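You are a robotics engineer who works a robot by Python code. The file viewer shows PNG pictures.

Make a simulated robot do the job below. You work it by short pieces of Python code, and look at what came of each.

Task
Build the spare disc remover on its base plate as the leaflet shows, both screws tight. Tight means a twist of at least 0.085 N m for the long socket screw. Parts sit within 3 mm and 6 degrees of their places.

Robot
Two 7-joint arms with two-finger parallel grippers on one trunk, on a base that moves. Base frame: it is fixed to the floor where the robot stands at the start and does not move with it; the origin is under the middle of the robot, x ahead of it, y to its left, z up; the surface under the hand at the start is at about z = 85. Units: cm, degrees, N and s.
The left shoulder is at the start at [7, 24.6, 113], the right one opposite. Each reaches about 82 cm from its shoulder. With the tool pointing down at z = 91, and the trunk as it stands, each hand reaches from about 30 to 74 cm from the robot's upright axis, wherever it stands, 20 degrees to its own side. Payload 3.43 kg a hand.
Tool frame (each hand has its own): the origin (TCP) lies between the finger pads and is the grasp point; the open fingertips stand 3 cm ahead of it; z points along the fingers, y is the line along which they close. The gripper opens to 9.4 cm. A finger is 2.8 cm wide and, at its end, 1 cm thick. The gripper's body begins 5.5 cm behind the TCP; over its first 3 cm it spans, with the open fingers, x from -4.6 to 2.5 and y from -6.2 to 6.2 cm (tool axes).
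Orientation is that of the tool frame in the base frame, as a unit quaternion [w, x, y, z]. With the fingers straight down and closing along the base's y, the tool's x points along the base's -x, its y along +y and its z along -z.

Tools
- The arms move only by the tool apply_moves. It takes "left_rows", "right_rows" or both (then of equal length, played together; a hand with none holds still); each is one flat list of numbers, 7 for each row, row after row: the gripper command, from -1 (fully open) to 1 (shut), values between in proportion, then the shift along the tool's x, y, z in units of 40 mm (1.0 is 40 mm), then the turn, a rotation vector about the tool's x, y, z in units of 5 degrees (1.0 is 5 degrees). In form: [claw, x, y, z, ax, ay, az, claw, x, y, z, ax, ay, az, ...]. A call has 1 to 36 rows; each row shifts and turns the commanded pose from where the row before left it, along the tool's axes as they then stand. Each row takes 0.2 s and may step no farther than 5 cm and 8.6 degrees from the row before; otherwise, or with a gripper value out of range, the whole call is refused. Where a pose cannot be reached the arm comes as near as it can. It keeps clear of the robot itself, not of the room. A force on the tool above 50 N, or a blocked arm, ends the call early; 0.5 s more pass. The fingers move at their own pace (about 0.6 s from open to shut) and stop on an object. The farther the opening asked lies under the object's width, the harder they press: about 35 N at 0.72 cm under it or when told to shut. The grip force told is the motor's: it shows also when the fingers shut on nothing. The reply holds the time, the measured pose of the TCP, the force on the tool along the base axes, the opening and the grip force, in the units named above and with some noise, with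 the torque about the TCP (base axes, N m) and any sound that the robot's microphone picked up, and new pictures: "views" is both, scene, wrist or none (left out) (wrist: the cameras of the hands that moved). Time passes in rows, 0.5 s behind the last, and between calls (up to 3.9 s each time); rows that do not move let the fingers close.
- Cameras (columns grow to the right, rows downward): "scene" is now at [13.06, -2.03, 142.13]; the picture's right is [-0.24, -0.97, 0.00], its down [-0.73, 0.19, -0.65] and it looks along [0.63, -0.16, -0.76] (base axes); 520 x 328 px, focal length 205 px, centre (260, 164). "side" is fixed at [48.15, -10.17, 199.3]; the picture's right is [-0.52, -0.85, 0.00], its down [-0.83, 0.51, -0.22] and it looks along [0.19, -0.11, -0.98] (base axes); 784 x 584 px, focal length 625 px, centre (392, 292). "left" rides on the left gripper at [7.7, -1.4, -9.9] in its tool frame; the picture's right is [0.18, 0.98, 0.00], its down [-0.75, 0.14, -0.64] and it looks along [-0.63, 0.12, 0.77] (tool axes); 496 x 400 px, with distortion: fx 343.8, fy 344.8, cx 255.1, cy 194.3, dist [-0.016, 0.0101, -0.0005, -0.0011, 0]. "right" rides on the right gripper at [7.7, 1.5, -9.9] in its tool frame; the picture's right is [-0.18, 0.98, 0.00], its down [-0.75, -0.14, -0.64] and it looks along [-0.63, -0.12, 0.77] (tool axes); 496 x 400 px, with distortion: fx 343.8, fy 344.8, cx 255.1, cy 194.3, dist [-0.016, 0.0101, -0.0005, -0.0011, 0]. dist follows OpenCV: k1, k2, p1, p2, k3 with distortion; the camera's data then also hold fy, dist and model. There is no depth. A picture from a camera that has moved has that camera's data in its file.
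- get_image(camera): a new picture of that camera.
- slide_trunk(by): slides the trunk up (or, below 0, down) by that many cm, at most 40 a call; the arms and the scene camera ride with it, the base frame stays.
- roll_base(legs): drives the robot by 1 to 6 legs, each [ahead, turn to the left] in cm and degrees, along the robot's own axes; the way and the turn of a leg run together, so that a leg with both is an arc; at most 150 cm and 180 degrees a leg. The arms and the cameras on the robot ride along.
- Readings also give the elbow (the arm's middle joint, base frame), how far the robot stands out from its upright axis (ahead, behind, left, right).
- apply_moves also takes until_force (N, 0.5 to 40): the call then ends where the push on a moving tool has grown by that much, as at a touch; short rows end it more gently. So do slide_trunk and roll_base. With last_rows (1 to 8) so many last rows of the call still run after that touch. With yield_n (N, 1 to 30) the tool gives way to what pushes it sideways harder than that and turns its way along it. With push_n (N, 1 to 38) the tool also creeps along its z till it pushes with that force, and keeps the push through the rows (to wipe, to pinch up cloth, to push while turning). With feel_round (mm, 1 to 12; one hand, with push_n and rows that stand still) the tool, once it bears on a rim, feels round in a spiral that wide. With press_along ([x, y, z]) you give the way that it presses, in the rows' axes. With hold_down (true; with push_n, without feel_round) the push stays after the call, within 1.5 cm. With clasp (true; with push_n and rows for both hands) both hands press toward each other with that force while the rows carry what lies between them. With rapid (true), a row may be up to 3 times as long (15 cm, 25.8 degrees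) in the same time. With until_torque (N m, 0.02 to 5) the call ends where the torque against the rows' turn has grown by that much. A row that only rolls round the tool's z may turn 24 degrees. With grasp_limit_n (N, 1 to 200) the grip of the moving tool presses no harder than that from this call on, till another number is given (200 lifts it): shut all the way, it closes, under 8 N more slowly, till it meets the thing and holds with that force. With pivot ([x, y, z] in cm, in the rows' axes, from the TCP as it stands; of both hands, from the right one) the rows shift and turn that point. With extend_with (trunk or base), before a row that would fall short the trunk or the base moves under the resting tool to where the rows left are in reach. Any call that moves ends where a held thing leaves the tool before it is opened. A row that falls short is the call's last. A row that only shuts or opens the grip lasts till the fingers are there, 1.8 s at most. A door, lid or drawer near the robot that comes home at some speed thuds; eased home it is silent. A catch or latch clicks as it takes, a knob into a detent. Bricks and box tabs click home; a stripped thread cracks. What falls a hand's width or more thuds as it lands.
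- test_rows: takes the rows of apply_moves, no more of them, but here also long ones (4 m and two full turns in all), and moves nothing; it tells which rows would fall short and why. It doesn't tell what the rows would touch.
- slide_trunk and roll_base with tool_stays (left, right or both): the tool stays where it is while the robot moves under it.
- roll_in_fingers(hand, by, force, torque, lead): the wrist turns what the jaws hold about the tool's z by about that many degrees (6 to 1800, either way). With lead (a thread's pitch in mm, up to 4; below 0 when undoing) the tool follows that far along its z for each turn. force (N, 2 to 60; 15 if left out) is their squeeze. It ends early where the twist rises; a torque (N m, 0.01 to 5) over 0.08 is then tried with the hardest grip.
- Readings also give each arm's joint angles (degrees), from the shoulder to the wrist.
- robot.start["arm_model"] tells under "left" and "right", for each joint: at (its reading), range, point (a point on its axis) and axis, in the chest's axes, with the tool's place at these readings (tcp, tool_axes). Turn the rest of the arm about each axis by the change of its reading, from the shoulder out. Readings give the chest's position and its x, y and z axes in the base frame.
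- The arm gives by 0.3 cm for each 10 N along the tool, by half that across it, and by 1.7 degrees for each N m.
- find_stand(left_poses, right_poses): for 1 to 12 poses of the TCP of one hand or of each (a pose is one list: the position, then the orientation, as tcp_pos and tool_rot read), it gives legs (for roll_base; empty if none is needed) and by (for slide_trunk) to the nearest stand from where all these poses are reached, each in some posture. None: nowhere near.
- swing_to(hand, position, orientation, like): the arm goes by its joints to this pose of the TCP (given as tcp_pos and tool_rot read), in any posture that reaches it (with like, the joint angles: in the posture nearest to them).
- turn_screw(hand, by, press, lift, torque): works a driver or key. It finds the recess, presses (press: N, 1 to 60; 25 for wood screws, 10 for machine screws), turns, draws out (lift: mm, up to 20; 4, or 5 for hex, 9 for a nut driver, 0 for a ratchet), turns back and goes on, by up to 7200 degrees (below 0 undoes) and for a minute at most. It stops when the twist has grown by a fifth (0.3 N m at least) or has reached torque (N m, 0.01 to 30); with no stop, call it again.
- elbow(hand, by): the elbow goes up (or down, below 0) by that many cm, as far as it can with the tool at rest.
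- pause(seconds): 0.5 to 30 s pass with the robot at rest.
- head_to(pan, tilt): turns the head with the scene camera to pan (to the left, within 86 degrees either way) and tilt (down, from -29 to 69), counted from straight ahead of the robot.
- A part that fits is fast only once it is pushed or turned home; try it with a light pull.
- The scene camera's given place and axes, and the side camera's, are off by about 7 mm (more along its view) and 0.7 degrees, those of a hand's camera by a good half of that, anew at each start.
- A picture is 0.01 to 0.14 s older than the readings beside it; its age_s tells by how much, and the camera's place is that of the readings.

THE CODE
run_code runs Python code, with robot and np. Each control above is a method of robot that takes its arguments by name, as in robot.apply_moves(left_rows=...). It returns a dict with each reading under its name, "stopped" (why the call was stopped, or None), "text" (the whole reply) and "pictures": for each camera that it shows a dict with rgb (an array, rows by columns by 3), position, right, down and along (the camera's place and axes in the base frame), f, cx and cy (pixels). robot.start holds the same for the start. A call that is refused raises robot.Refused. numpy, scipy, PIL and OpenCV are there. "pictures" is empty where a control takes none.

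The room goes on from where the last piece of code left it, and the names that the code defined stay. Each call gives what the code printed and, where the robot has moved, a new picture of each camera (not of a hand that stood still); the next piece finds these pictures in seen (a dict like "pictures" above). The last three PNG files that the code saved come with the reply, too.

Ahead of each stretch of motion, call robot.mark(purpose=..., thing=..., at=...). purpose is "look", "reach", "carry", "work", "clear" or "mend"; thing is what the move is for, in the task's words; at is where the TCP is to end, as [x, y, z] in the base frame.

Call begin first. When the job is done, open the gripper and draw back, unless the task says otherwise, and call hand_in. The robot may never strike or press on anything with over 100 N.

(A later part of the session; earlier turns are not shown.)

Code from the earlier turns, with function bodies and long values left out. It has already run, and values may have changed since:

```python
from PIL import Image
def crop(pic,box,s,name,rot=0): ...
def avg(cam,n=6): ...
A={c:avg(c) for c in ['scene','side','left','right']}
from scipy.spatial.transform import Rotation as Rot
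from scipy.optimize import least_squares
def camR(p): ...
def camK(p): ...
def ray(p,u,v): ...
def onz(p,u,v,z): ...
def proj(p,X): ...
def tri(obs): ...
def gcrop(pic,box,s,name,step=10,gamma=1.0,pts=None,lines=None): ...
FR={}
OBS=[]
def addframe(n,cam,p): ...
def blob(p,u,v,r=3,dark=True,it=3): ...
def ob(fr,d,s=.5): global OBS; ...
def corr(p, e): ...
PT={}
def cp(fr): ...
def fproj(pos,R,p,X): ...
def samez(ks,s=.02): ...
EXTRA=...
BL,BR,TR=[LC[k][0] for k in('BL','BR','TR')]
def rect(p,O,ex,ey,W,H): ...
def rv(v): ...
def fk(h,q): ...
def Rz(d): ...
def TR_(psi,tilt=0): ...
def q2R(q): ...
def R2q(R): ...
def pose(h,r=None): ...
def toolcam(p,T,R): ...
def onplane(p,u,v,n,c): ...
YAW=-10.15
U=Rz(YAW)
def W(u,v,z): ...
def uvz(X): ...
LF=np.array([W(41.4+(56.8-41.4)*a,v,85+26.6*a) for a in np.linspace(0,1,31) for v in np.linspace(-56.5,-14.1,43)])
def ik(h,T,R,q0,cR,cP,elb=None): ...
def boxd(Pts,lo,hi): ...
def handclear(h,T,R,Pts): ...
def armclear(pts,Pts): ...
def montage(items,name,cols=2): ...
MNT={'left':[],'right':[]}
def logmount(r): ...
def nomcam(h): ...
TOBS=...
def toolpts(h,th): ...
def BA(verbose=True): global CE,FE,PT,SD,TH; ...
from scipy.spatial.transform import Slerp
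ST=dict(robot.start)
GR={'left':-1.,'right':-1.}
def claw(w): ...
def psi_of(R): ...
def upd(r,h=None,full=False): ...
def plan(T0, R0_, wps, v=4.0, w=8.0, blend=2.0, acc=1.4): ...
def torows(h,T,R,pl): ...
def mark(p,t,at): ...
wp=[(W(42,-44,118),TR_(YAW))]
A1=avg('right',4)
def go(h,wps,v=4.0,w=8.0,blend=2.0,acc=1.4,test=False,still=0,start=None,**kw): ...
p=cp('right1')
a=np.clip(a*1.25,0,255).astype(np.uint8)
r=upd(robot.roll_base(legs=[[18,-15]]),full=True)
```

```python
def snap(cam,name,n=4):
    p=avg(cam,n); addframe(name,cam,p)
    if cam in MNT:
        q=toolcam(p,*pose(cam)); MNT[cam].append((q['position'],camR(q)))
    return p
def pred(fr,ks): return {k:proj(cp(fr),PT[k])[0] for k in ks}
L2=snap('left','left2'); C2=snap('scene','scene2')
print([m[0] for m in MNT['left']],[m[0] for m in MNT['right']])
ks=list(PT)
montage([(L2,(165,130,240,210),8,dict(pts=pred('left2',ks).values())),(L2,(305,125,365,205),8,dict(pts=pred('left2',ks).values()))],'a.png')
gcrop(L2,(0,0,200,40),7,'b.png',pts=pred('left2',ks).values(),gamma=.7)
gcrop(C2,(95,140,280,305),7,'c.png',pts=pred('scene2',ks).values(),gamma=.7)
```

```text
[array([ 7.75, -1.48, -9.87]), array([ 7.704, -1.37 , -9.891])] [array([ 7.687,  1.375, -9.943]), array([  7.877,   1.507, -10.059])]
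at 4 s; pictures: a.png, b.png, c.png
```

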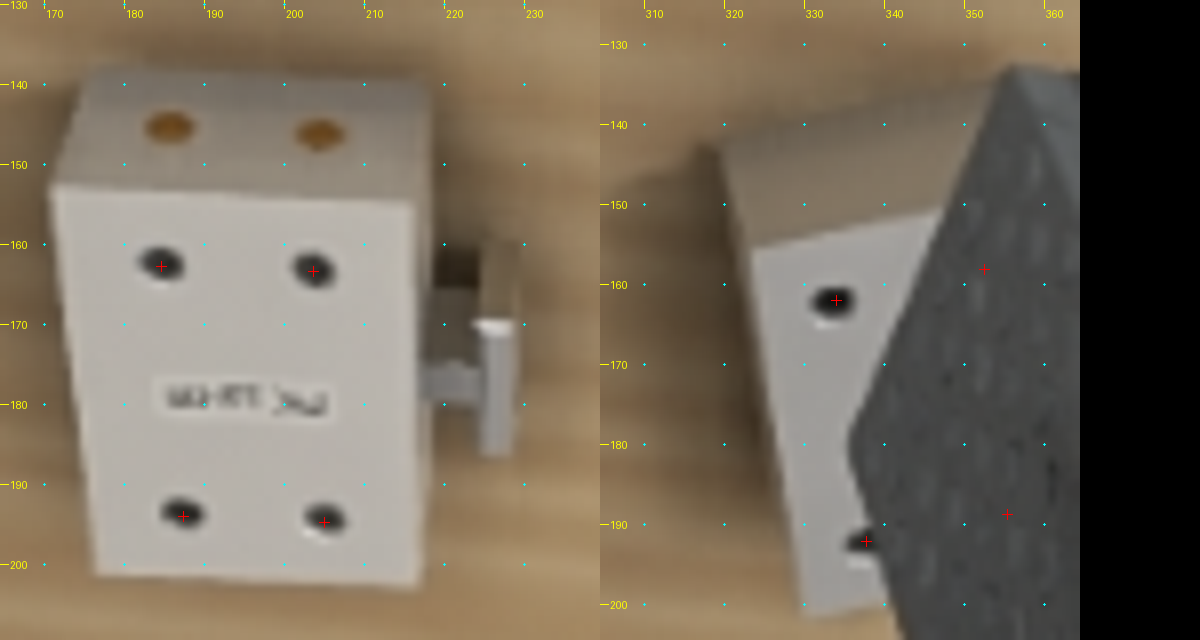

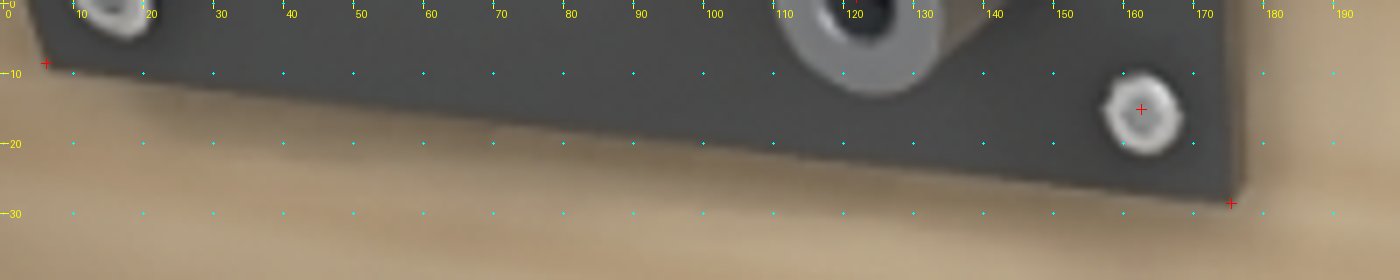

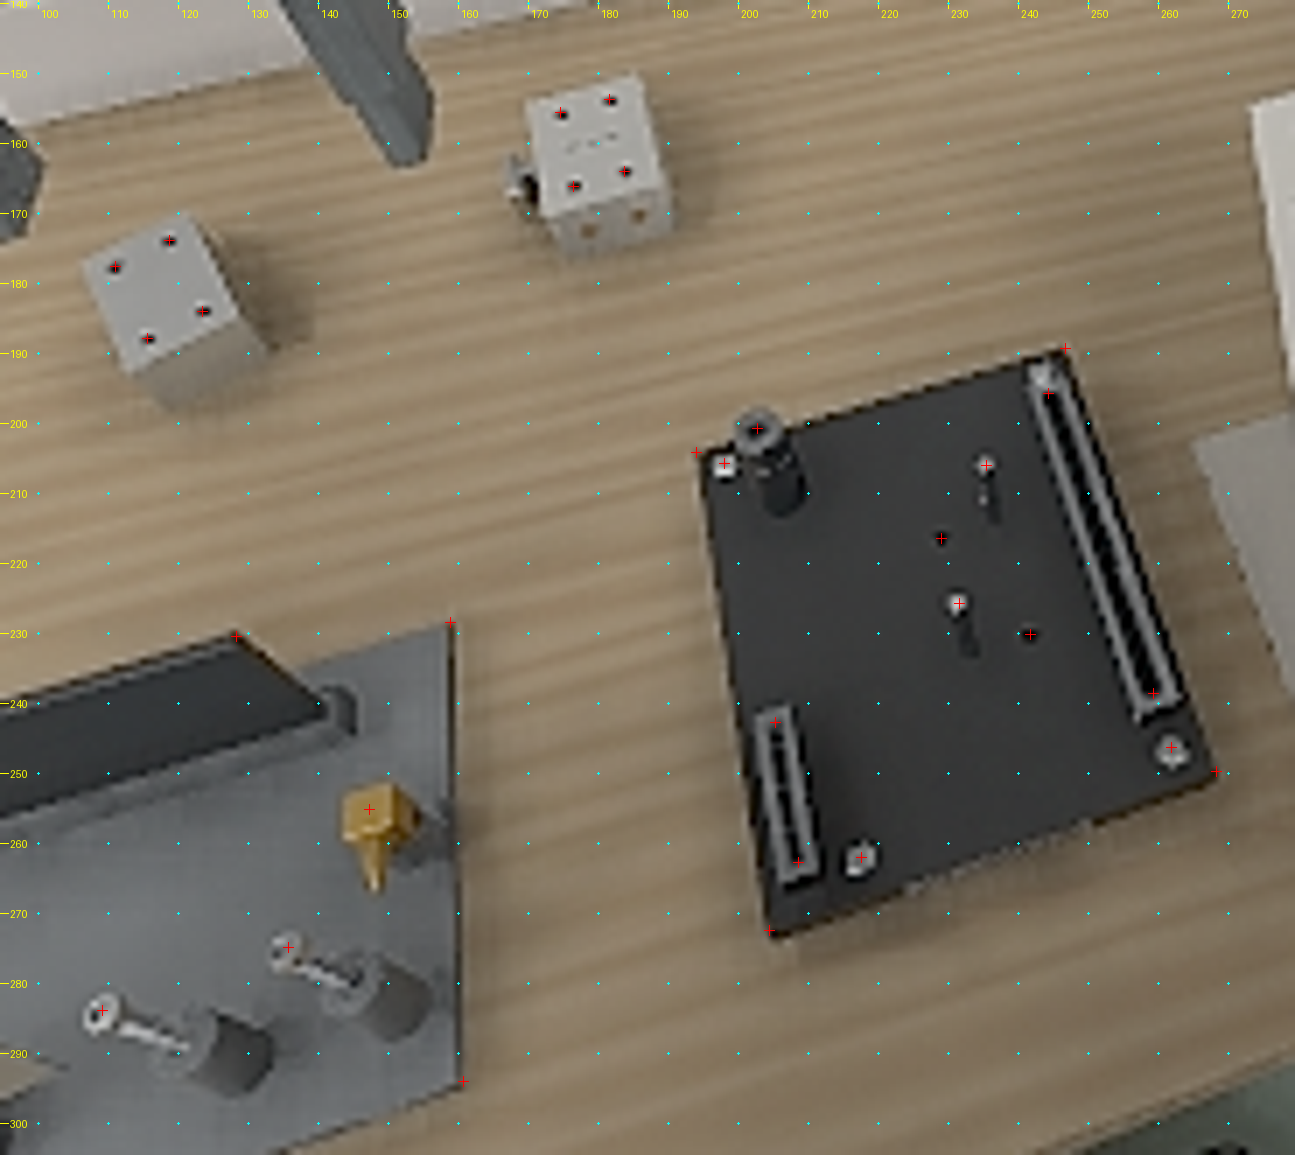

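```python
def nomcam(h):
    q={k:v for k,v in A[h].items() if k not in('rgb','f32')}
    nom=np.array([7.7,-1.4 if h=='left' else 1.5,-9.9])
    good=[m for m in MNT[h] if np.abs(m[0]-nom).max()<.15]
    q['position']=np.clip(np.mean([m[0] for m in good],0),nom-.04,nom+.04); q['right'],q['down'],q['along']=np.mean([m[1] for m in good],0); return q
def auto(fr,ks,r,dark=True,s=.4):
    d={k:blob(FR[fr][1],*uv,r,dark) for k,uv in pred(fr,ks).items()}; ob(fr,d,s)
    print(fr,{k:np.round(np.array(d[k])-uv,1).tolist() for k,uv in pred(fr,ks).items()})
CY=['cyFL','cyFR','cyNL','cyNR']; SP=['spFL','spFR','spNL','spNR']
auto('left2',CY,4.5); auto('left2',['spNR'],4.5)
ob('left2',dict(sFL=(162.7,16.2),pFL=(175.2,28.8),pFR=(6.3,9.5),post=(121.9,0.3)),.5)
auto('scene2',CY+SP,2); auto('scene2',['pinF','pinN'],2.5,False)
ob('scene2',dict(post=(202.8,200.7),sFL=(198,205.9),sNR=(261.9,246.5),sNL=(217.5,262),scR=(135.4,275.2),scL=(108.7,284.3),hF=(229,216.4),hN=(241.6,230.2),nz=(147.2,255.2),bkR=(128.2,230.4),pFL=(194.2,204.3),pFR=(246.8,189.3)),.5)
BA(CY+SP+['pinF','pinN','hF','hN'])
def blockpose(ks):
    FL,FRr,NL,NR=[PT[k] for k in ks]; c=(FL+FRr+NL+NR)/4
    a=(FL+FRr-NL-NR)/2; b=(FL+NL-FRr-NR)/2
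    z=complex(a[0],a[1])*5.2+complex(b[1],-b[0])*2.4
    return c,np.degrees(np.angle(z)),np.linalg.norm(a),np.linalg.norm(b)
print(blockpose(SP),blockpose(CY),blockpose(['hF','pinF','pinN','hN']))
c,ps,_,_=blockpose(SP)
wp=[([c[0]-1.5,c[1]-.5,101],TR_(ps),claw(7)),([c[0],c[1],94.5],TR_(ps),claw(7))]
go('left',wp,test=True)
mark('reach','spacer block',[c[0],c[1],88.6])
r=go('left',wp,blend=4)
```

```text
left2 {'cyFL': [0.2, -0.5], 'cyFR': [-0.0, -0.4], 'cyNL': [0.1, -0.1], 'cyNR': [0.2, -0.3]}
left2 {'spNR': [-0.3, 0.2]}
scene2 {'cyFL': [0.1, 0.4], 'cyFR': [0.1, 0.2], 'cyNL': [0.0, -0.1], 'cyNR': [0.2, -0.0], 'spFL': [-0.1, 0.2], 'spFR': [-0.1, 0.1], 'spNL': [0.1, 0.1], 'spNR': [0.0, 0.1]}
scene2 {'pinF': [-0.1, -0.0], 'pinN': [-0.1, -0.0]}
TH [ 1.345  2.997 -0.009  2.372  2.115  3.853 -6.258  0.003]
scene [ 0.004 -0.012  0.612] [-0.507  0.194  0.192] sd [0.184 0.198 0.159] [0.176 0.161 0.131]
side [ 0.087 -0.094  0.523] [ 0.111 -0.107 -0.559] sd [0.302 0.316 0.218] [0.171 0.154 0.106]
left [ 0.364  0.07  -0.377] [-0.152  0.269  0.007] sd [0.024 0.054 0.118] [0.142 0.098 0.073]
right [-0.035 -0.322 -0.226] [0.087 0.044 0.396] sd [0.028 0.053 0.117] [0.134 0.101 0.077]
scene0 rms 0.19 {}; side0 rms 0.12 {}; left0 rms 0.21 {}; right0 rms 0.15 {}; right1 rms 0.12 {}; left2 rms 0.09 {}; scene2 rms 0.11 {}; leftT rms 0.21 {}; rightT rms 0.31 {}; 
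pinF uvz [59.328 -4.907 90.745] [0.117 0.067 0.169]
pinN uvz [54.124 -2.5   90.744] [0.11  0.065 0.17 ]
hF uvz [59.318 -2.513 85.952] [0.119 0.069 0.169]
hN uvz [54.121 -4.905 85.952] [0.11  0.066 0.169]
spFR uvz [85.051 28.491 87.787] [0.204 0.109 0.244]
spFL uvz [84.205 30.738 87.787] [0.204 0.112 0.244]
spNR uvz [80.191 26.665 87.788] [0.187 0.097 0.244]
spNL uvz [79.347 28.877 87.788] [0.189 0.106 0.244]
cyFL uvz [87.118 10.313 88.093] [0.182 0.086 0.209]
cyFR uvz [87.261  7.889 88.093] [0.181 0.088 0.209]
cyNL uvz [81.946 10.052 88.095] [0.164 0.079 0.209]
cyNR uvz [82.083  7.641 88.094] [0.163 0.081 0.208]
(array([85.968, 13.758, 87.788]), np.float64(10.621784677591174), np.float64(5.196926940690278), np.float64(2.3842307405086864)) (array([84.859, -6.076, 88.094]), np.float64(-7.240538023456889), np.float64(5.181159832684828), np.float64(2.421658123607852)) (array([ 55.182, -13.644,  88.348]), np.float64(-10.206381002754805), np.float64(5.200169702091616), np.float64(2.3999466249208865))
11 rows; leaflet clearance 23.4 every row is in reach
left t 6.6 uvz [81.94 28.43 94.3 ] psi 20.5 zax [-0.3 -0.2] F [-0.3 -0.1 -0.1] M [ 0.045 -0.022 -0.02 ] w 7.01 g 0.2 q [121.  30.  30.  66. -22. -80.  60.]
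   stopped: None ["left joints allow a turn about the tool's z of: [250.0, -140.0]"]
at 7 s; pictures: scene, left, side
```

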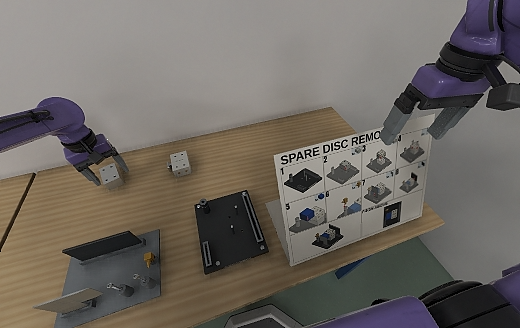

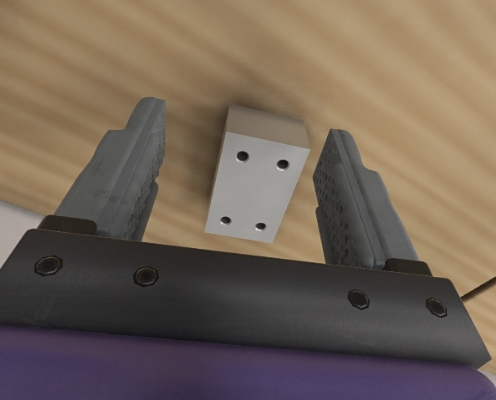

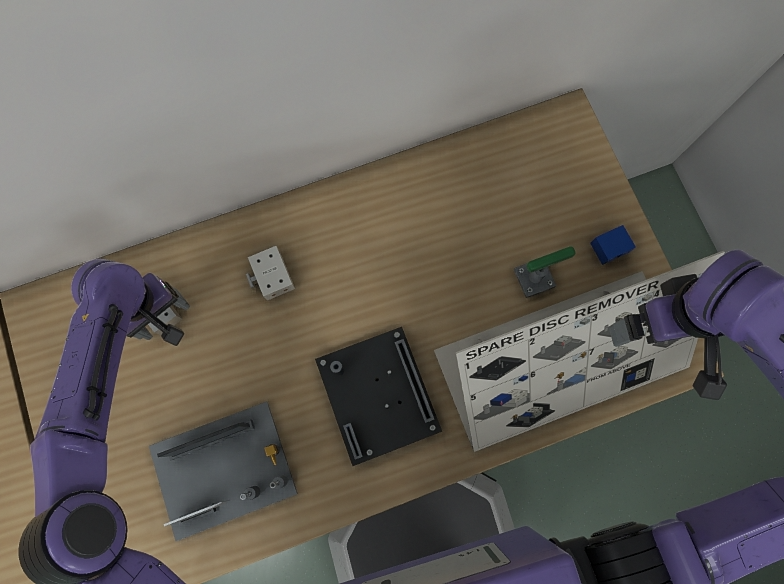

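```python
MNT['left']=MNT['left'][:2]
def logmount(r): pass
def snap(cam,name,n=3):
    p=avg(cam,n); addframe(name,cam,p); return p
def tool_from(h,p):
    n=nomcam(h); R=camR(p).T@camR(n); return np.array(p['position'])-R@n['position'],R
def now(h,show=True):
    p=robot.get_image(camera=h)['pictures'][h]; T,R=tool_from(h,p)
    if show: print('now',h,np.round(uvz(T),2),'psi %.2f'%(psi_of(R)-YAW),'zax',np.round(np.degrees(uvz(R[:,2])[:2]),2))
    return T,R
now('left'); print(uvz(c),ps-YAW)
L3=snap('left','left3')
gcrop(L3,(135,85,355,255),6,'a.png',pts=pred('left3',SP).values())
```

```text
now left [81.99 28.39 94.06] psi 20.50 zax [-0.14 -0.23]
[82.198 28.693 87.788] 20.771784677591175
at 7 s; pictures: a.png
```

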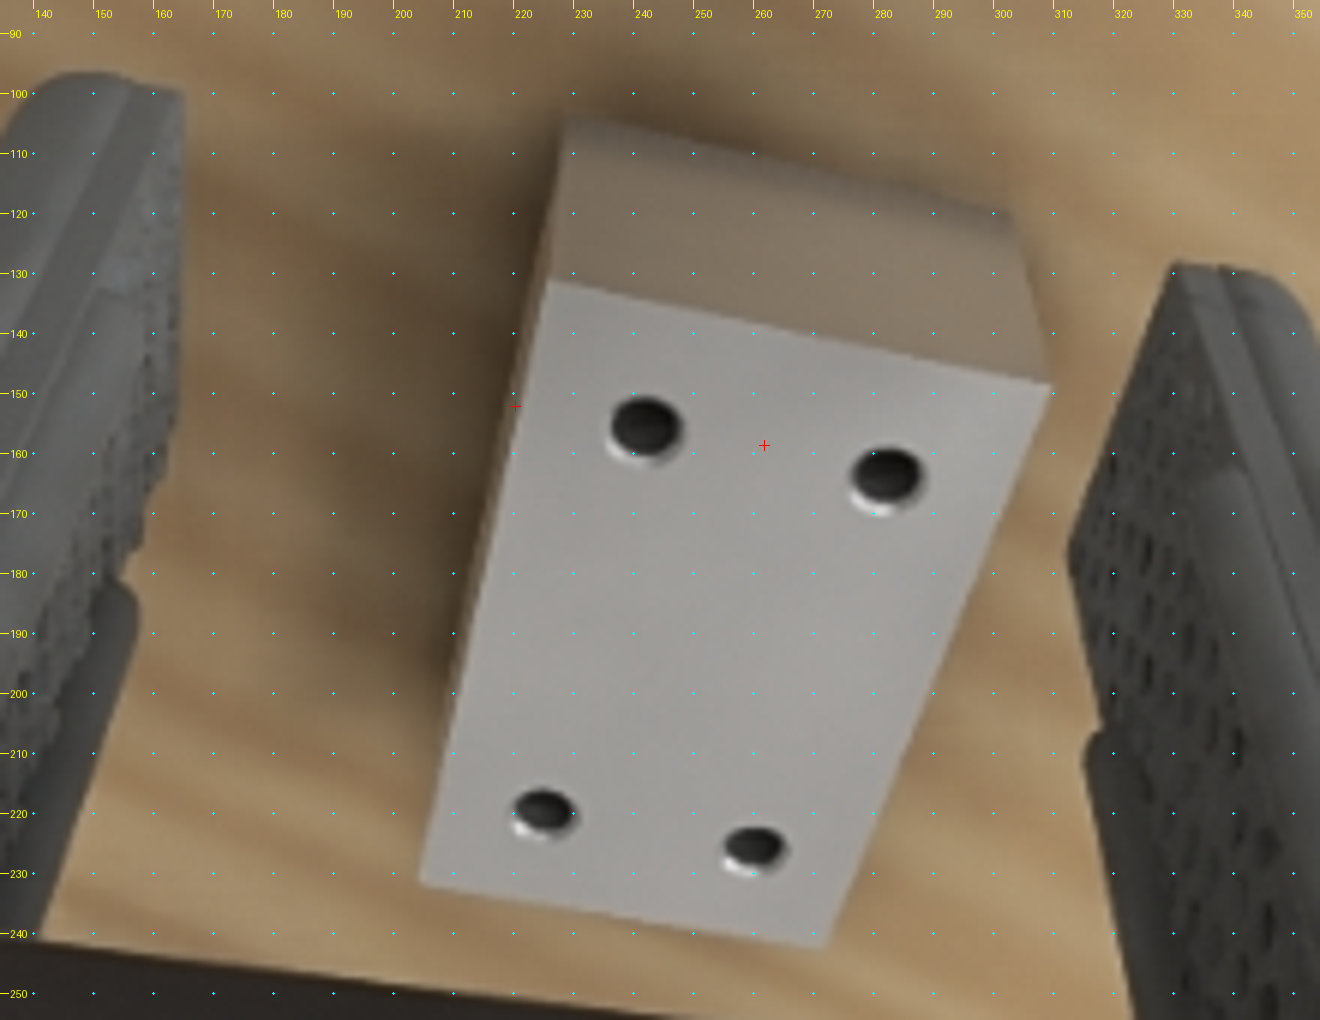

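```python
print(pred('left3',SP), L3['position'])
S3=snap('side','side3'); C3=snap('scene','scene3')
montage([(A['side'],(115,265,215,360),6),(S3,(115,265,215,360),6),(C2,(70,135,145,205),8),(C3,(70,135,145,205),8)],'a.png')
```

```text
{'spFL': array([261.932, 158.687]), 'spFR': array([220.467, 152.202]), 'spNL': array([282.561,  69.776]), 'spNR': array([233.821,  60.771])} [ 78.4   10.74 103.97]
at 7 s; pictures: a.png
```

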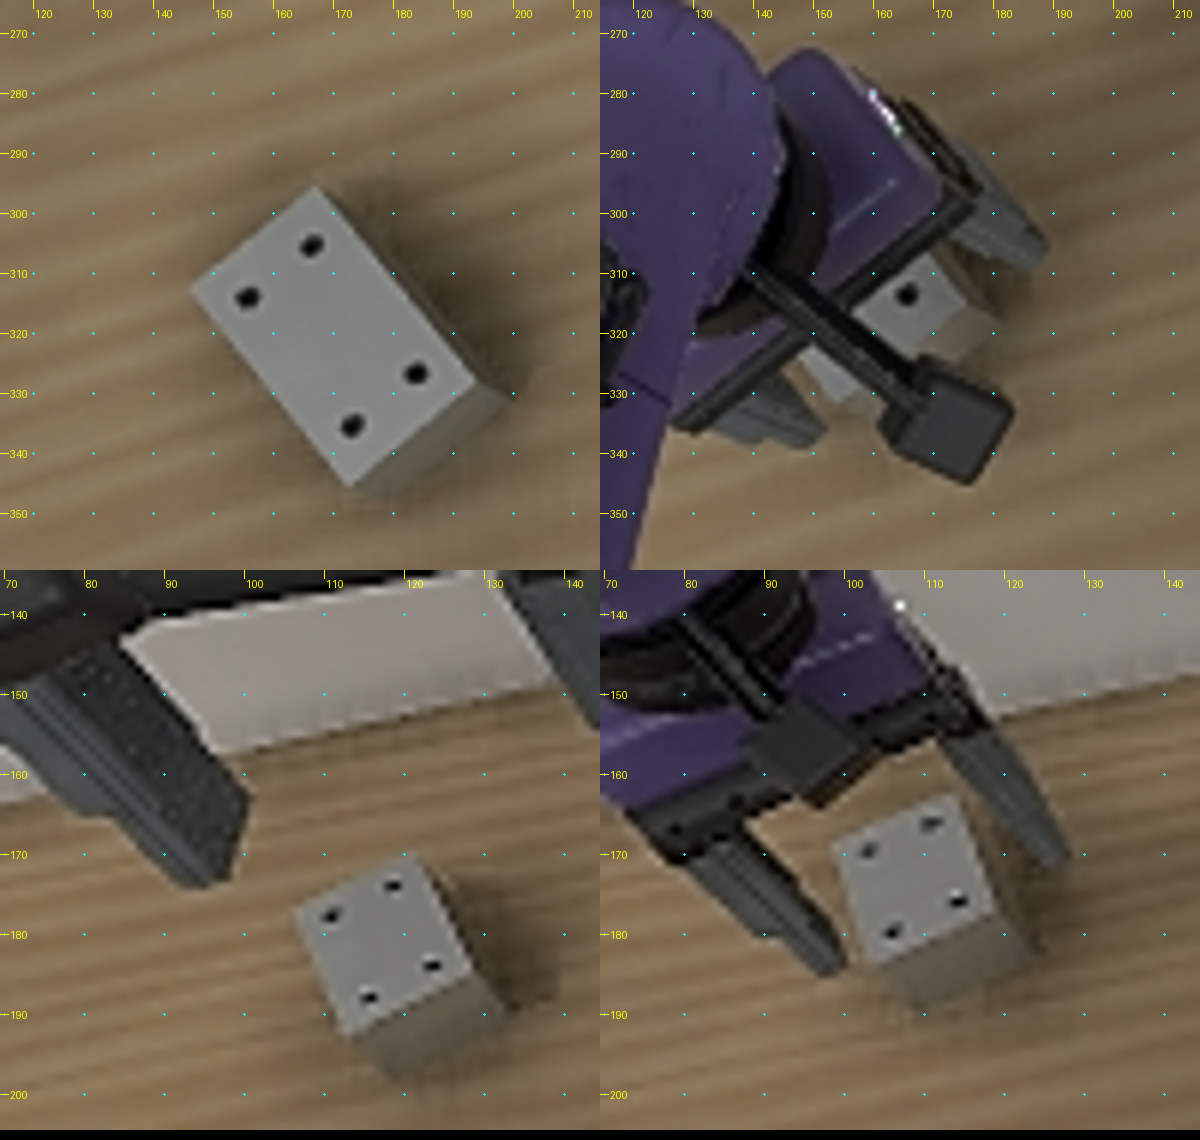

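```python
SP2=['s2FL','s2FR','s2NL','s2NR']
ob('left3',dict(s2NR=(241.8,156.5),s2NL=(282.2,164.6),s2FR=(225,220.3),s2FL=(260,226.3)),.5)
ob('side3',dict(s2NR=blob(S3,165.6,313.7)),.3)
ob('scene3',{k:blob(C3,*uv,2) for k,uv in dict(s2FL=(103,169.5),s2FR=(111,166.1),s2NL=(106,179.7),s2NR=(114.3,175.9)).items()},.4)
auto('scene3',CY,2); auto('scene3',['pinF','pinN'],2.5,False)
TOBS['left']+=[('tip',1,-1,7.0,165.3,99.5),('tip',1,1,7.0,329.8,127.6),('tip',-1,1,7.0,311.8,176.3)]
def dist(a,b,d,s=.01): return lambda P:[(np.linalg.norm(P[a]-P[b])-d)/s]
def rectc(ks):
    FL,FRr,NL,NR=ks; dg=np.hypot(5.2,2.4)
    return [dist(FL,FRr,2.4),dist(NL,NR,2.4),dist(FL,NL,5.2),dist(FRr,NR,5.2),dist(FL,NR,dg),dist(FRr,NL,dg)]
EXTRA+=[samez(SP+SP2)]+rectc(SP)+rectc(SP2)+rectc(CY)
BA(SP2+['pinF','pinN'])
c,ps,a,b=blockpose(SP2); print(uvz(c),ps-YAW,a,b)
p=cp('left3'); Rb=Rz(ps)
print([Rb.T@(onz(p,u,v,c[2])-c) for u,v in[(225.8,131),(309.8,148.7),(272,242.6),(204.2,231.6)]])
print([Rb.T@(onplane(p,u,v,Rb[:,0],Rb[:,0]@c-4)-c) for u,v in[(228.8,103.3),(302.8,120)]])
d=np.abs(S3['f32']-A['side']['f32']).mean(2); Image.fromarray(np.clip(d*6,0,255).astype(np.uint8)).save('a.png')
```

```text
scene3 {'cyFL': [0.0, 0.1], 'cyFR': [0.0, 0.0], 'cyNL': [-0.1, 0.0], 'cyNR': [-0.1, 0.1]}
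scene3 {'pinF': [0.1, 0.2], 'pinN': [-0.0, 0.2]}
TH [ 1.349  2.996  0.001  2.37   2.137  3.893 -6.223  0.001]
scene [-0.033  0.028  0.517] [-0.303  0.201  0.204] sd [0.163 0.184 0.153] [0.163 0.136 0.112]
side [0.391 0.078 0.129] [ 0.327 -0.292 -0.483] sd [0.317 0.315 0.195] [0.164 0.16  0.094]
left [ 0.357 -0.015 -0.407] [-0.512  0.293 -0.006] sd [0.023 0.054 0.11 ] [0.143 0.089 0.069]
right [-0.02  -0.395 -0.251] [-0.185 -0.006  0.445] sd [0.027 0.053 0.108] [0.136 0.097 0.076]
scene0 rms 0.20 {}; side0 rms 0.15 {}; left0 rms 0.24 {}; right0 rms 0.14 {}; right1 rms 0.13 {}; left2 rms 0.14 {}; scene2 rms 0.13 {}; left3 rms 0.19 {}; side3 rms 2.61 {'s2NR': [-3.2, -1.8]}; scene3 rms 0.21 {}; leftT rms 0.21 {}; rightT rms 0.31 {}; 
pinF uvz [59.519 -4.909 90.744] [0.108 0.061 0.162]
pinN uvz [54.295 -2.492 90.742] [0.102 0.06  0.163]
s2NR uvz [84.501 29.578 87.993] [0.107 0.056 0.158]
s2NL uvz [83.783 31.868 87.998] [0.108 0.057 0.158]
s2FR uvz [89.462 31.139 87.995] [0.108 0.059 0.155]
s2FL uvz [88.742 33.428 87.995] [0.109 0.059 0.155]
[86.622 31.503 87.995] 17.45990439114293 5.200226007932768 2.3996180199137034
[array([-3.964, -2.373,  0.   ]), array([-3.982,  2.377,  0.   ]), array([3.965, 2.416, 0.   ]), array([ 3.988, -2.365,  0.   ])]
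[array([-4.   , -2.402, -3.259]), array([-4.   ,  2.336, -3.276])]
at 7 s; pictures: a.png
```

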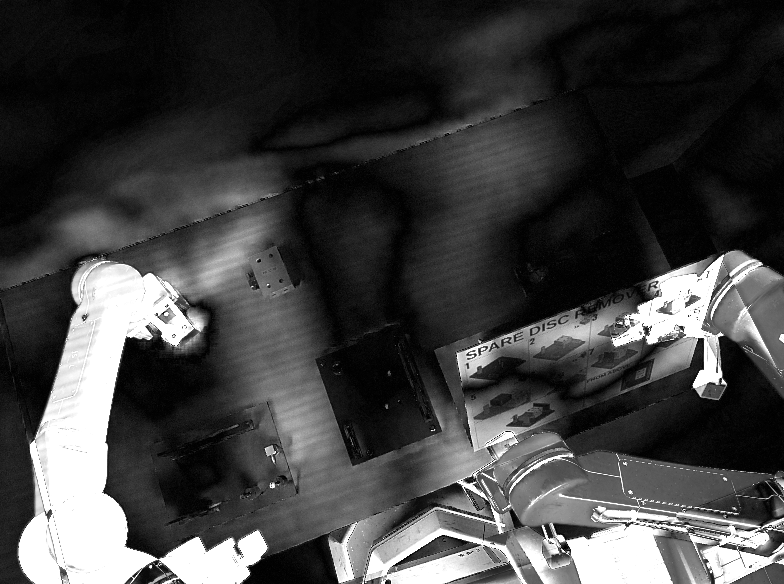

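```python
print(L3['age_s'],S3['age_s'],C3['age_s'])
OBS=[o for o in OBS if not o[1].startswith('s2')]
r=upd(robot.pause(seconds=1.0),'left')
now('left')
L4=snap('left','left4'); S4=snap('side','side4'); C4=snap('scene','scene4')
gcrop(L4,(135,85,355,255),6,'a.png',pts=pred('left4',SP2).values())
montage([(S4,(115,265,215,360),6,dict(pts=pred('side4',SP2).values())),(C4,(70,135,145,205),8,dict(pts=pred('scene4',SP2).values()))],'b.png')
```

```text
0.034 0.111 0.043
left t 7.6 uvz [81.97 28.41 94.27] psi 20.5 zax [-0.2 -0.2] F [-0.4 -0.1  0.1] M [-0.031  0.005 -0.03 ] w 7.01 g 0.2 q [121.  30.  30.  66. -22. -80.  60.]
   stopped: None []
now left [82.02 28.37 94.04] psi 20.49 zax [-0.1  -0.21]
at 8 s; pictures: scene, side, a.png, b.png
```

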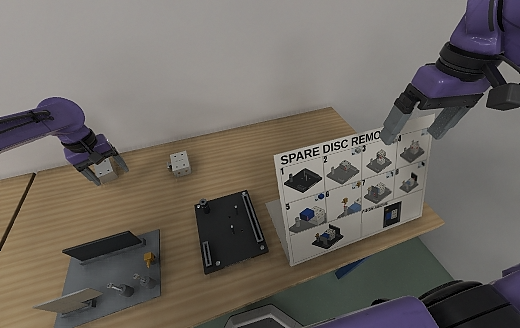

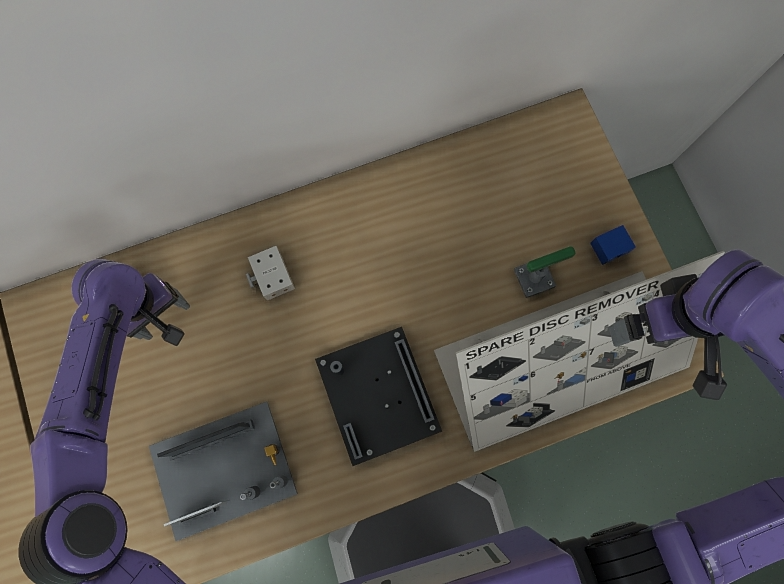

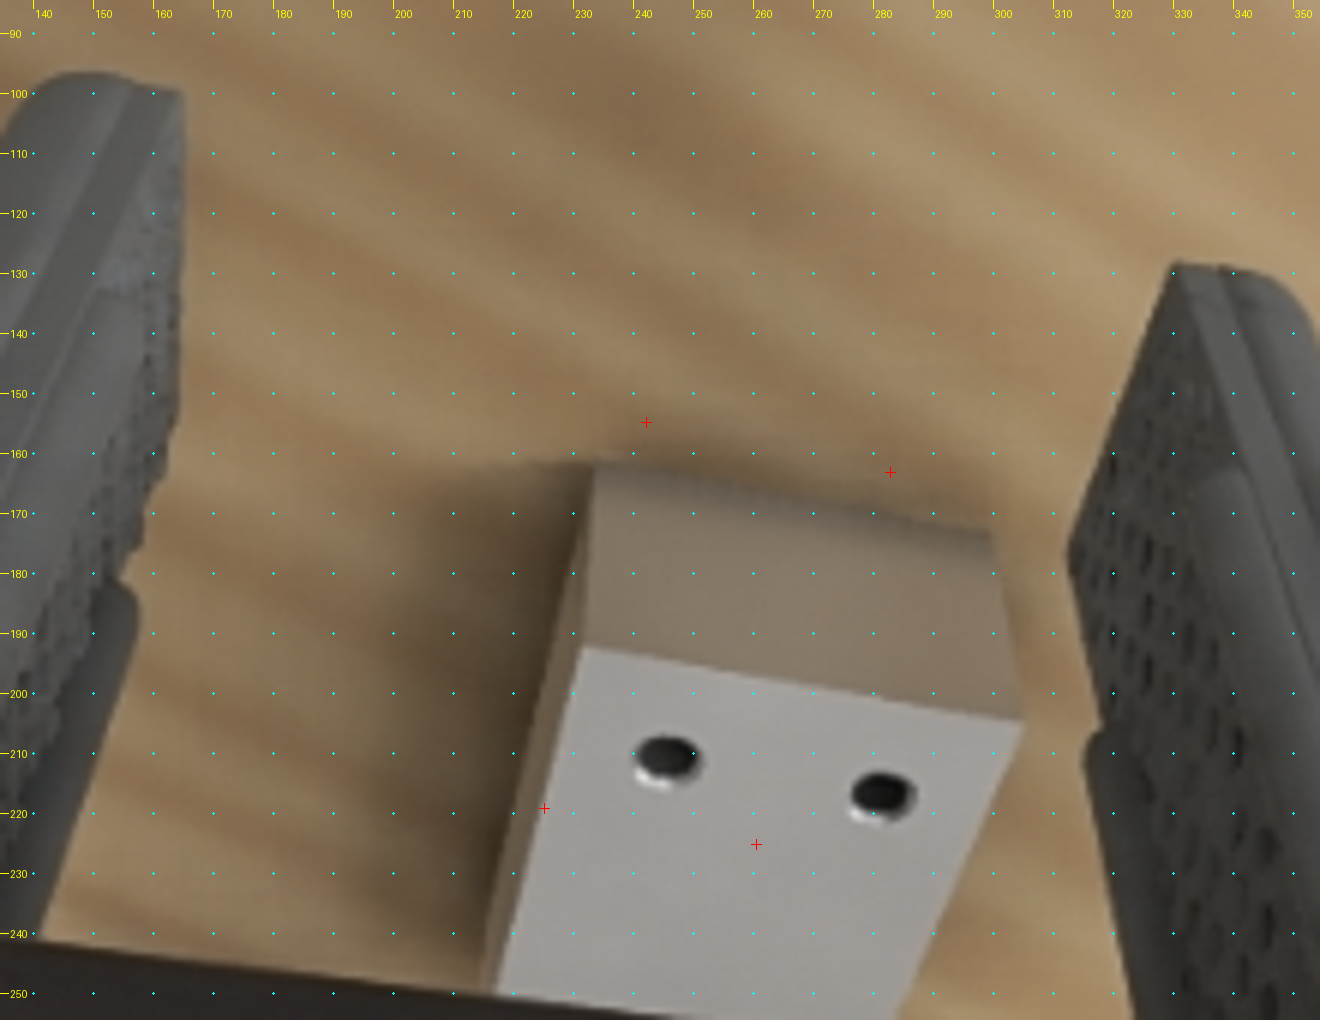

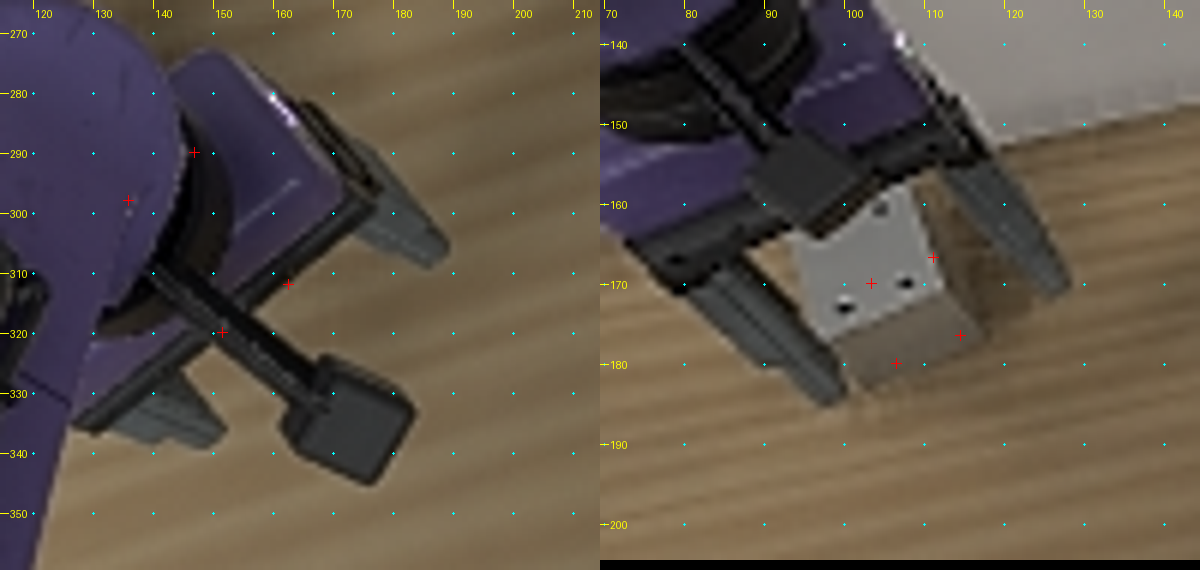

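```python
print(r['text'])
def chestpose(r=None):
    r=r or ST; M=np.array(r['chest axes']).T; u,_,vt=np.linalg.svd(M); return np.array(r['chest position']),u@vt
def fkw(h,r=None):
    r=r or ST; cP,cR=chestpose(r); T,R,pts,_=fk(h,r[h+'_joint angles']); return cP+cR@T,cR@R,pts@cR.T+cP
print('fk',uvz(fkw('left')[0]))
for k in SP2: PT.pop(k)
EXTRA=EXTRA[:6]+rectc(SP)+rectc(CY)+[samez(SP+['s3NL','s3NR']),dist('s3NL','s3NR',2.4)]
ob('left4',dict(s3NR=(245.7,211.5),s3NL=(281.2,217.3)),.5)
ob('scene4',dict(s3NR=blob(C4,107.8,169.8,2),s3NL=blob(C4,100.1,172.9,2)),.4)
auto('scene4',CY,2); auto('scene4',['pinF','pinN'],2.5,False)
BA(['s3NL','s3NR','pinF','pinN'])
p=cp('left4'); z=PT['s3NL'][2]
a,b=onz(p,231.6,192,z),onz(p,305.2,205,z); a2,b2=onz(p,217.2,249.5,z),onz(p,284,253,z)
ang=lambda d:np.degrees(np.arctan2(d[1],d[0]))
print(np.linalg.norm(a-b),ang(b-a)-90,ang(a2-a),ang(b2-b))
ps=np.mean([ang(b-a)-90,ang(a2-a),ang(b2-b)]); c=(PT['s3NL']+PT['s3NR'])/2+Rz(ps)[:,0]*2.6; print(uvz(c),ps-YAW)
for ti in[0,-8]:
    go('left',[([c[0],c[1],94],TR_(ps,ti)),([c[0],c[1],88.6],TR_(ps,ti))],test=True,start=now('left'))
    cP,cR=chestpose(); print(ik('left',np.array([c[0],c[1],88.6]),TR_(ps,ti),np.array(ST['left_joint angles']),cR,cP)[:2])
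```

```text
time_s: 7.6
left_tcp_pos: [85.69, 13.52, 94.27]
left_tool_rot: [-0.002, -0.09, 0.996, -0.001]
left_force: [-0.4, 0.0, 0.1]
left_mean force: [-0.01, 0.05, -0.1]
left_torque: [-0.03, 0.01, -0.03]
left_gripper_width: 7.01
left_grip_force: 0.2
left_joint angles: [120.6, 29.5, 30.5, 65.9, -21.9, -80.2, 60.5]
left_elbow: [56.44, 26.31, 124.14]
right_tcp_pos: [41.84, -48.3, 117.01]
right_tool_rot: [0.002, 0.179, 0.984, 0.0]
right_force: [0.6, 0.6, -0.2]
right_mean force: [-0.34, 0.1, 0.07]
right_torque: [0.0, 0.01, -0.01]
right_gripper_width: 9.42
right_grip_force: 0.1
right_joint angles: [169.8, 81.1, 46.9, 114.6, 9.7, -163.7, 115.6]
right_elbow: [13.83, -56.06, 119.09]
trunk travel left (down, up): [-71.0, 13.0]
robot x, y, heading: [17.62, -1.9, -14.8]
stands out: [67.9, 27.2, 45.1, 59.9]
chest position: [17.61, -2.2, 113.03]
chest axes: [[0.9673, -0.2536, -0.0001], [0.2536, 0.9673, 0.0001], [0.0001, -0.0001, 1.0]]
head pan, tilt: [-14.2, 49.3]
fk [82.096 28.579 94.274]
scene4 {'cyFL': [0.0, 0.2], 'cyFR': [0.1, 0.0], 'cyNL': [-0.0, 0.2], 'cyNR': [-0.0, 0.2]}
scene4 {'pinF': [0.1, 0.2], 'pinN': [0.0, 0.2]}
TH [ 1.347  2.999  0.004  2.373  2.12   3.862 -6.274  0.002]
scene [ 0.001 -0.03   0.588] [-0.494  0.205  0.206] sd [0.162 0.187 0.153] [0.166 0.137 0.114]
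side [ 0.115 -0.073  0.484] [ 0.123 -0.114 -0.538] sd [0.294 0.31  0.198] [0.163 0.15  0.095]
left [ 0.367  0.071 -0.404] [-0.182  0.249  0.02 ] sd [0.023 0.052 0.11 ] [0.131 0.09  0.069]
right [-0.032 -0.319 -0.254] [0.082 0.035 0.404] sd [0.027 0.051 0.109] [0.128 0.097 0.076]
scene0 rms 0.19 {}; side0 rms 0.12 {}; left0 rms 0.22 {}; right0 rms 0.15 {}; right1 rms 0.12 {}; left2 rms 0.11 {}; scene2 rms 0.11 {}; scene3 rms 0.07 {}; left4 rms 0.03 {}; scene4 rms 0.12 {}; leftT rms 0.21 {}; rightT rms 0.33 {}; 
pinF uvz [59.312 -4.918 90.775] [0.106 0.06  0.161]
pinN uvz [54.114 -2.503 90.773] [0.1   0.059 0.161]
s3NR uvz [88.261 31.99  87.816] [0.172 0.081 0.204]
s3NL uvz [87.503 34.266 87.815] [0.166 0.082 0.203]
4.805169092068199 8.000737977979796 7.713549207639207 7.729570598557899
[90.355 33.93  87.816] 17.9646192613923
now left [82.02 28.37 94.04] psi 20.49 zax [-0.1  -0.21]
7 rows; leaflet clearance 39.6 left hand would fall short: row 4, 5 (row 4: the arm is stretched; short by 1.2 cm and 0.0 degrees; no clear posture reaches the last pose from here; it does with the base 10.0 cm ahead and 0.0 to the left; it does with the tool turned by [4.0, -30.0, 0.0] degrees about the base axes; with extend_with the robot looks for a place from which the rows are in reach)
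(array([ 89.958,  15.813,  33.548,  10.916,  -6.17 , -93.448,  40.775]), np.float64(1.381664462124749))
now left [82.02 28.37 94.04] psi 20.49 zax [-0.1  -0.21]
7 rows; leaflet clearance 39.5 every row is in reach
(array([ 97.378,  20.71 ,  33.323,  27.806, -17.519, -78.982,  41.45 ]), np.float64(0.00011959416643790635))
at 8 s; pictures: scene, side
```

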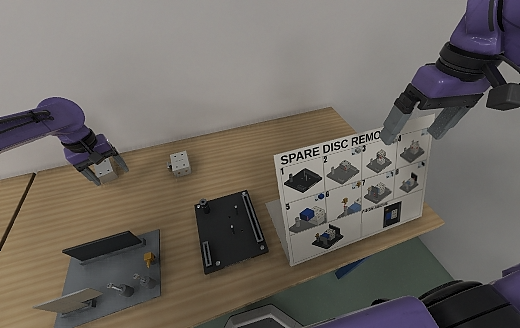

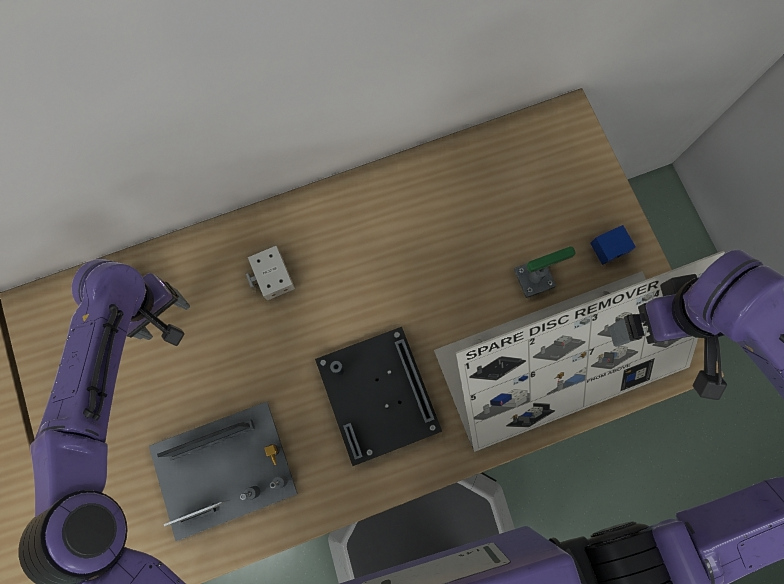

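```python
Rg=TR_(ps,-10); Tg=np.array([c[0],c[1],88.6])-Rz(ps)[:,0]*0.35
mark('mend','spacer block',Tg)
r=go('left',[(Tg+[0,0,4.4],Rg)],start=now('left'))
T,R=now('left'); print(uvz(Tg))
L5=snap('left','left5')
Rb=Rz(ps); H4=np.array([[2.6,1.2,0],[2.6,-1.2,0],[-2.6,1.2,0],[-2.6,-1.2,0]])
gcrop(L5,(135,10,355,220),5,'a.png',pts=proj(cp('left5'),c+H4@Rb.T))
```

```text
now left [82.02 28.37 94.04] psi 20.49 zax [-0.1  -0.21]
left t 9.2 uvz [89.92 34.12 93.34] psi 18.3 zax [9.2 3.3] F [ 0.4  0.2 -0.2] M [-0.012  0.008  0.02 ] w 7.01 g 0.1 q [107.  25.  33.  39. -22. -78.  46.]
   stopped: None ["left joints allow a turn about the tool's z of: [230.0, -140.0]"]
now left [89.81 34.09 93.28] psi 18.34 zax [9.28 3.19]
[90.022 33.822 88.6  ]
at 9 s; pictures: scene, left, side, a.png
```

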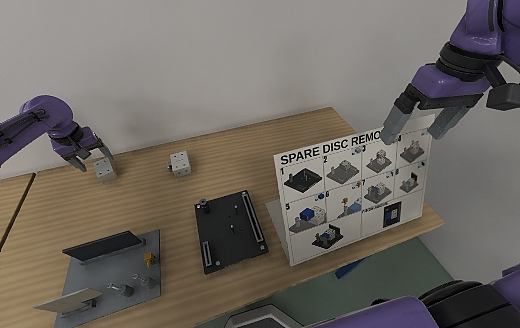

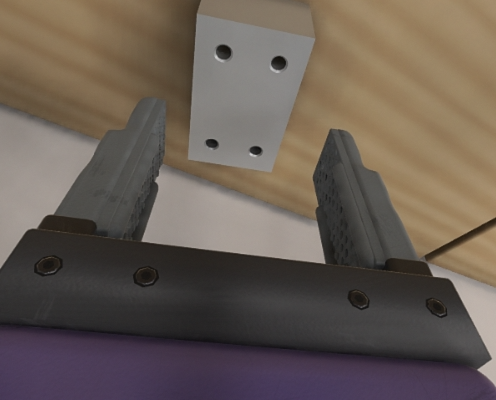

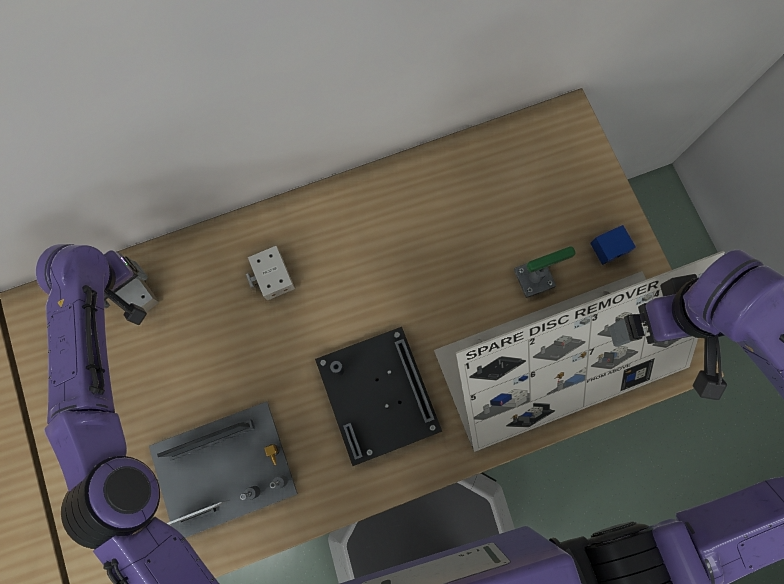

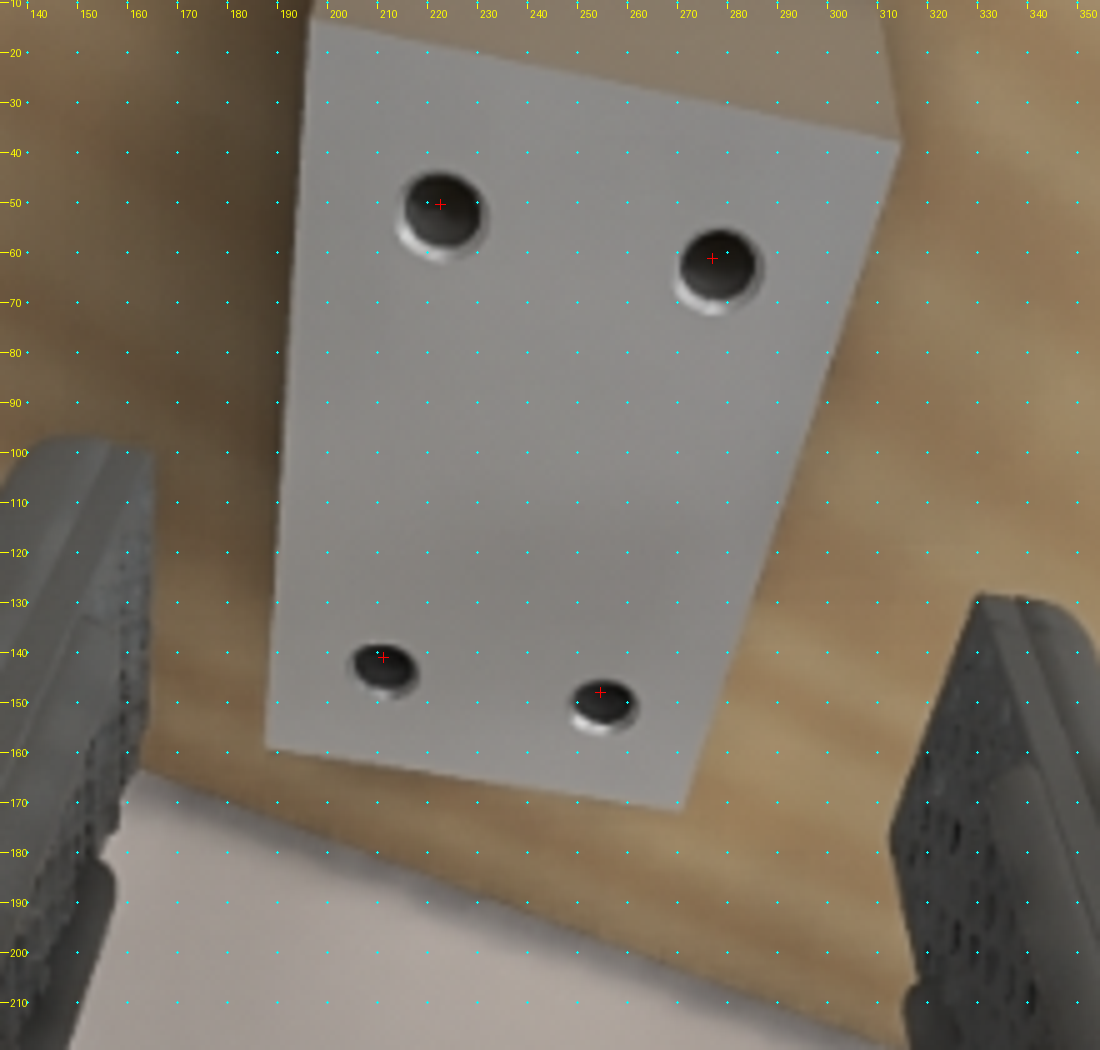

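```python
def pnp(p,Xm,uv,T0,R0_,srot=None):
    pos,Rc=np.array(p['position']),camR(p); Xm=np.array(Xm,float); uv=np.array(uv,float)
    def f(x):
        r=(fproj(pos,Rc,p,Xm@(rv(x[3:])@R0_).T+x[:3])-uv).ravel()/.4
        return r if srot is None else np.r_[r,np.degrees(x[3:])/np.array(srot)]
    s=least_squares(f,np.r_[T0,0,0,0]); print('  pnp rms px %.2f'%(.4*np.sqrt((s.fun[:uv.size]**2).mean())))
    return s.x[:3],rv(s.x[3:])@R0_
def show(n,T,R): print(n,np.round(uvz(T),3),'rotvec(table axes)',np.round(np.degrees(Rot.from_matrix(U.T@R).as_rotvec()),2))
C4s=np.array([[4,2.4,0],[4,-2.4,0],[-4,2.4,0],[-4,-2.4,0]])
uv=[(255.2,150.8),(211.5,143.6),(278.3,63.6),(223,52.7),(271,171.8),(187.4,159.2),(315,38.2),(196.6,13.5)]
c5,R5=pnp(cp('left5'),np.r_[H4,C4s],uv,c,Rb); show('free',c5,R5)
c5,R5=pnp(cp('left5'),np.r_[H4,C4s],uv,c,Rb,[.01,.01,10]); show('level',c5,R5)
ps=np.degrees(np.arctan2(R5[1,0],R5[0,0]))
Rg=TR_(ps,-10); Tg=c5+[0,0,.8]-Rz(ps)[:,0]*0.35
def grip(h,c,**kw):
    kw.setdefault('views','none')
    r=robot.apply_moves(**{h+'_rows':[float(c),0,0,0,0,0,0]},**kw); GR[h]=c; return upd(r,h)
mark('reach','spacer block',Tg); print('target',uvz(Tg),ps-YAW)
r=go('left',[(Tg,Rg)],start=now('left'),v=2,acc=1,views='none')
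now('left')
r=grip('left',1)
now('left')
L6=snap('left','left6'); gcrop(L6,(150,20,360,260),5,'a.png')
```

```text
pnp rms px 0.19
free [90.301 33.954 88.091] rotvec(table axes) [-0.27  0.03 17.94]
  pnp rms px 0.21
level [90.306 33.956 88.083] rotvec(table axes) [-0.    0.   17.97]
target [89.974 33.848 88.883] 17.973334406294786
now left [89.81 34.09 93.28] psi 18.34 zax [9.28 3.19]
left t 10.4 uvz [90.14 33.68 89.02] psi 17.8 zax [9.3 3.1] F [ 0.5  0.3 -0.6] M [-0.005 -0.031  0.01 ] w 7.01 g 0.0 q [101.  23.  33.  36. -22. -74.  43.]
   stopped: None ["left joints allow a turn about the tool's z of: [220.0, -140.0]"]
now left [90.19 33.77 88.92] psi 17.87 zax [9.4  3.18]
left t 11.5 uvz [90.12 33.7  89.05] psi 18.0 zax [9.3 3.3] F [-1.3  0.3  0.2] M [ 0.014 -0.079  0.   ] w 4.81 g 35.1 q [101.  23.  33.  36. -22. -74.  43.]
   stopped: None ["left joints allow a turn about the tool's z of: [220.0, -140.0]"]
now left [90.18 33.79 88.94] psi 17.88 zax [9.45 3.14]
at 12 s; pictures: scene, left, side, a.png
```

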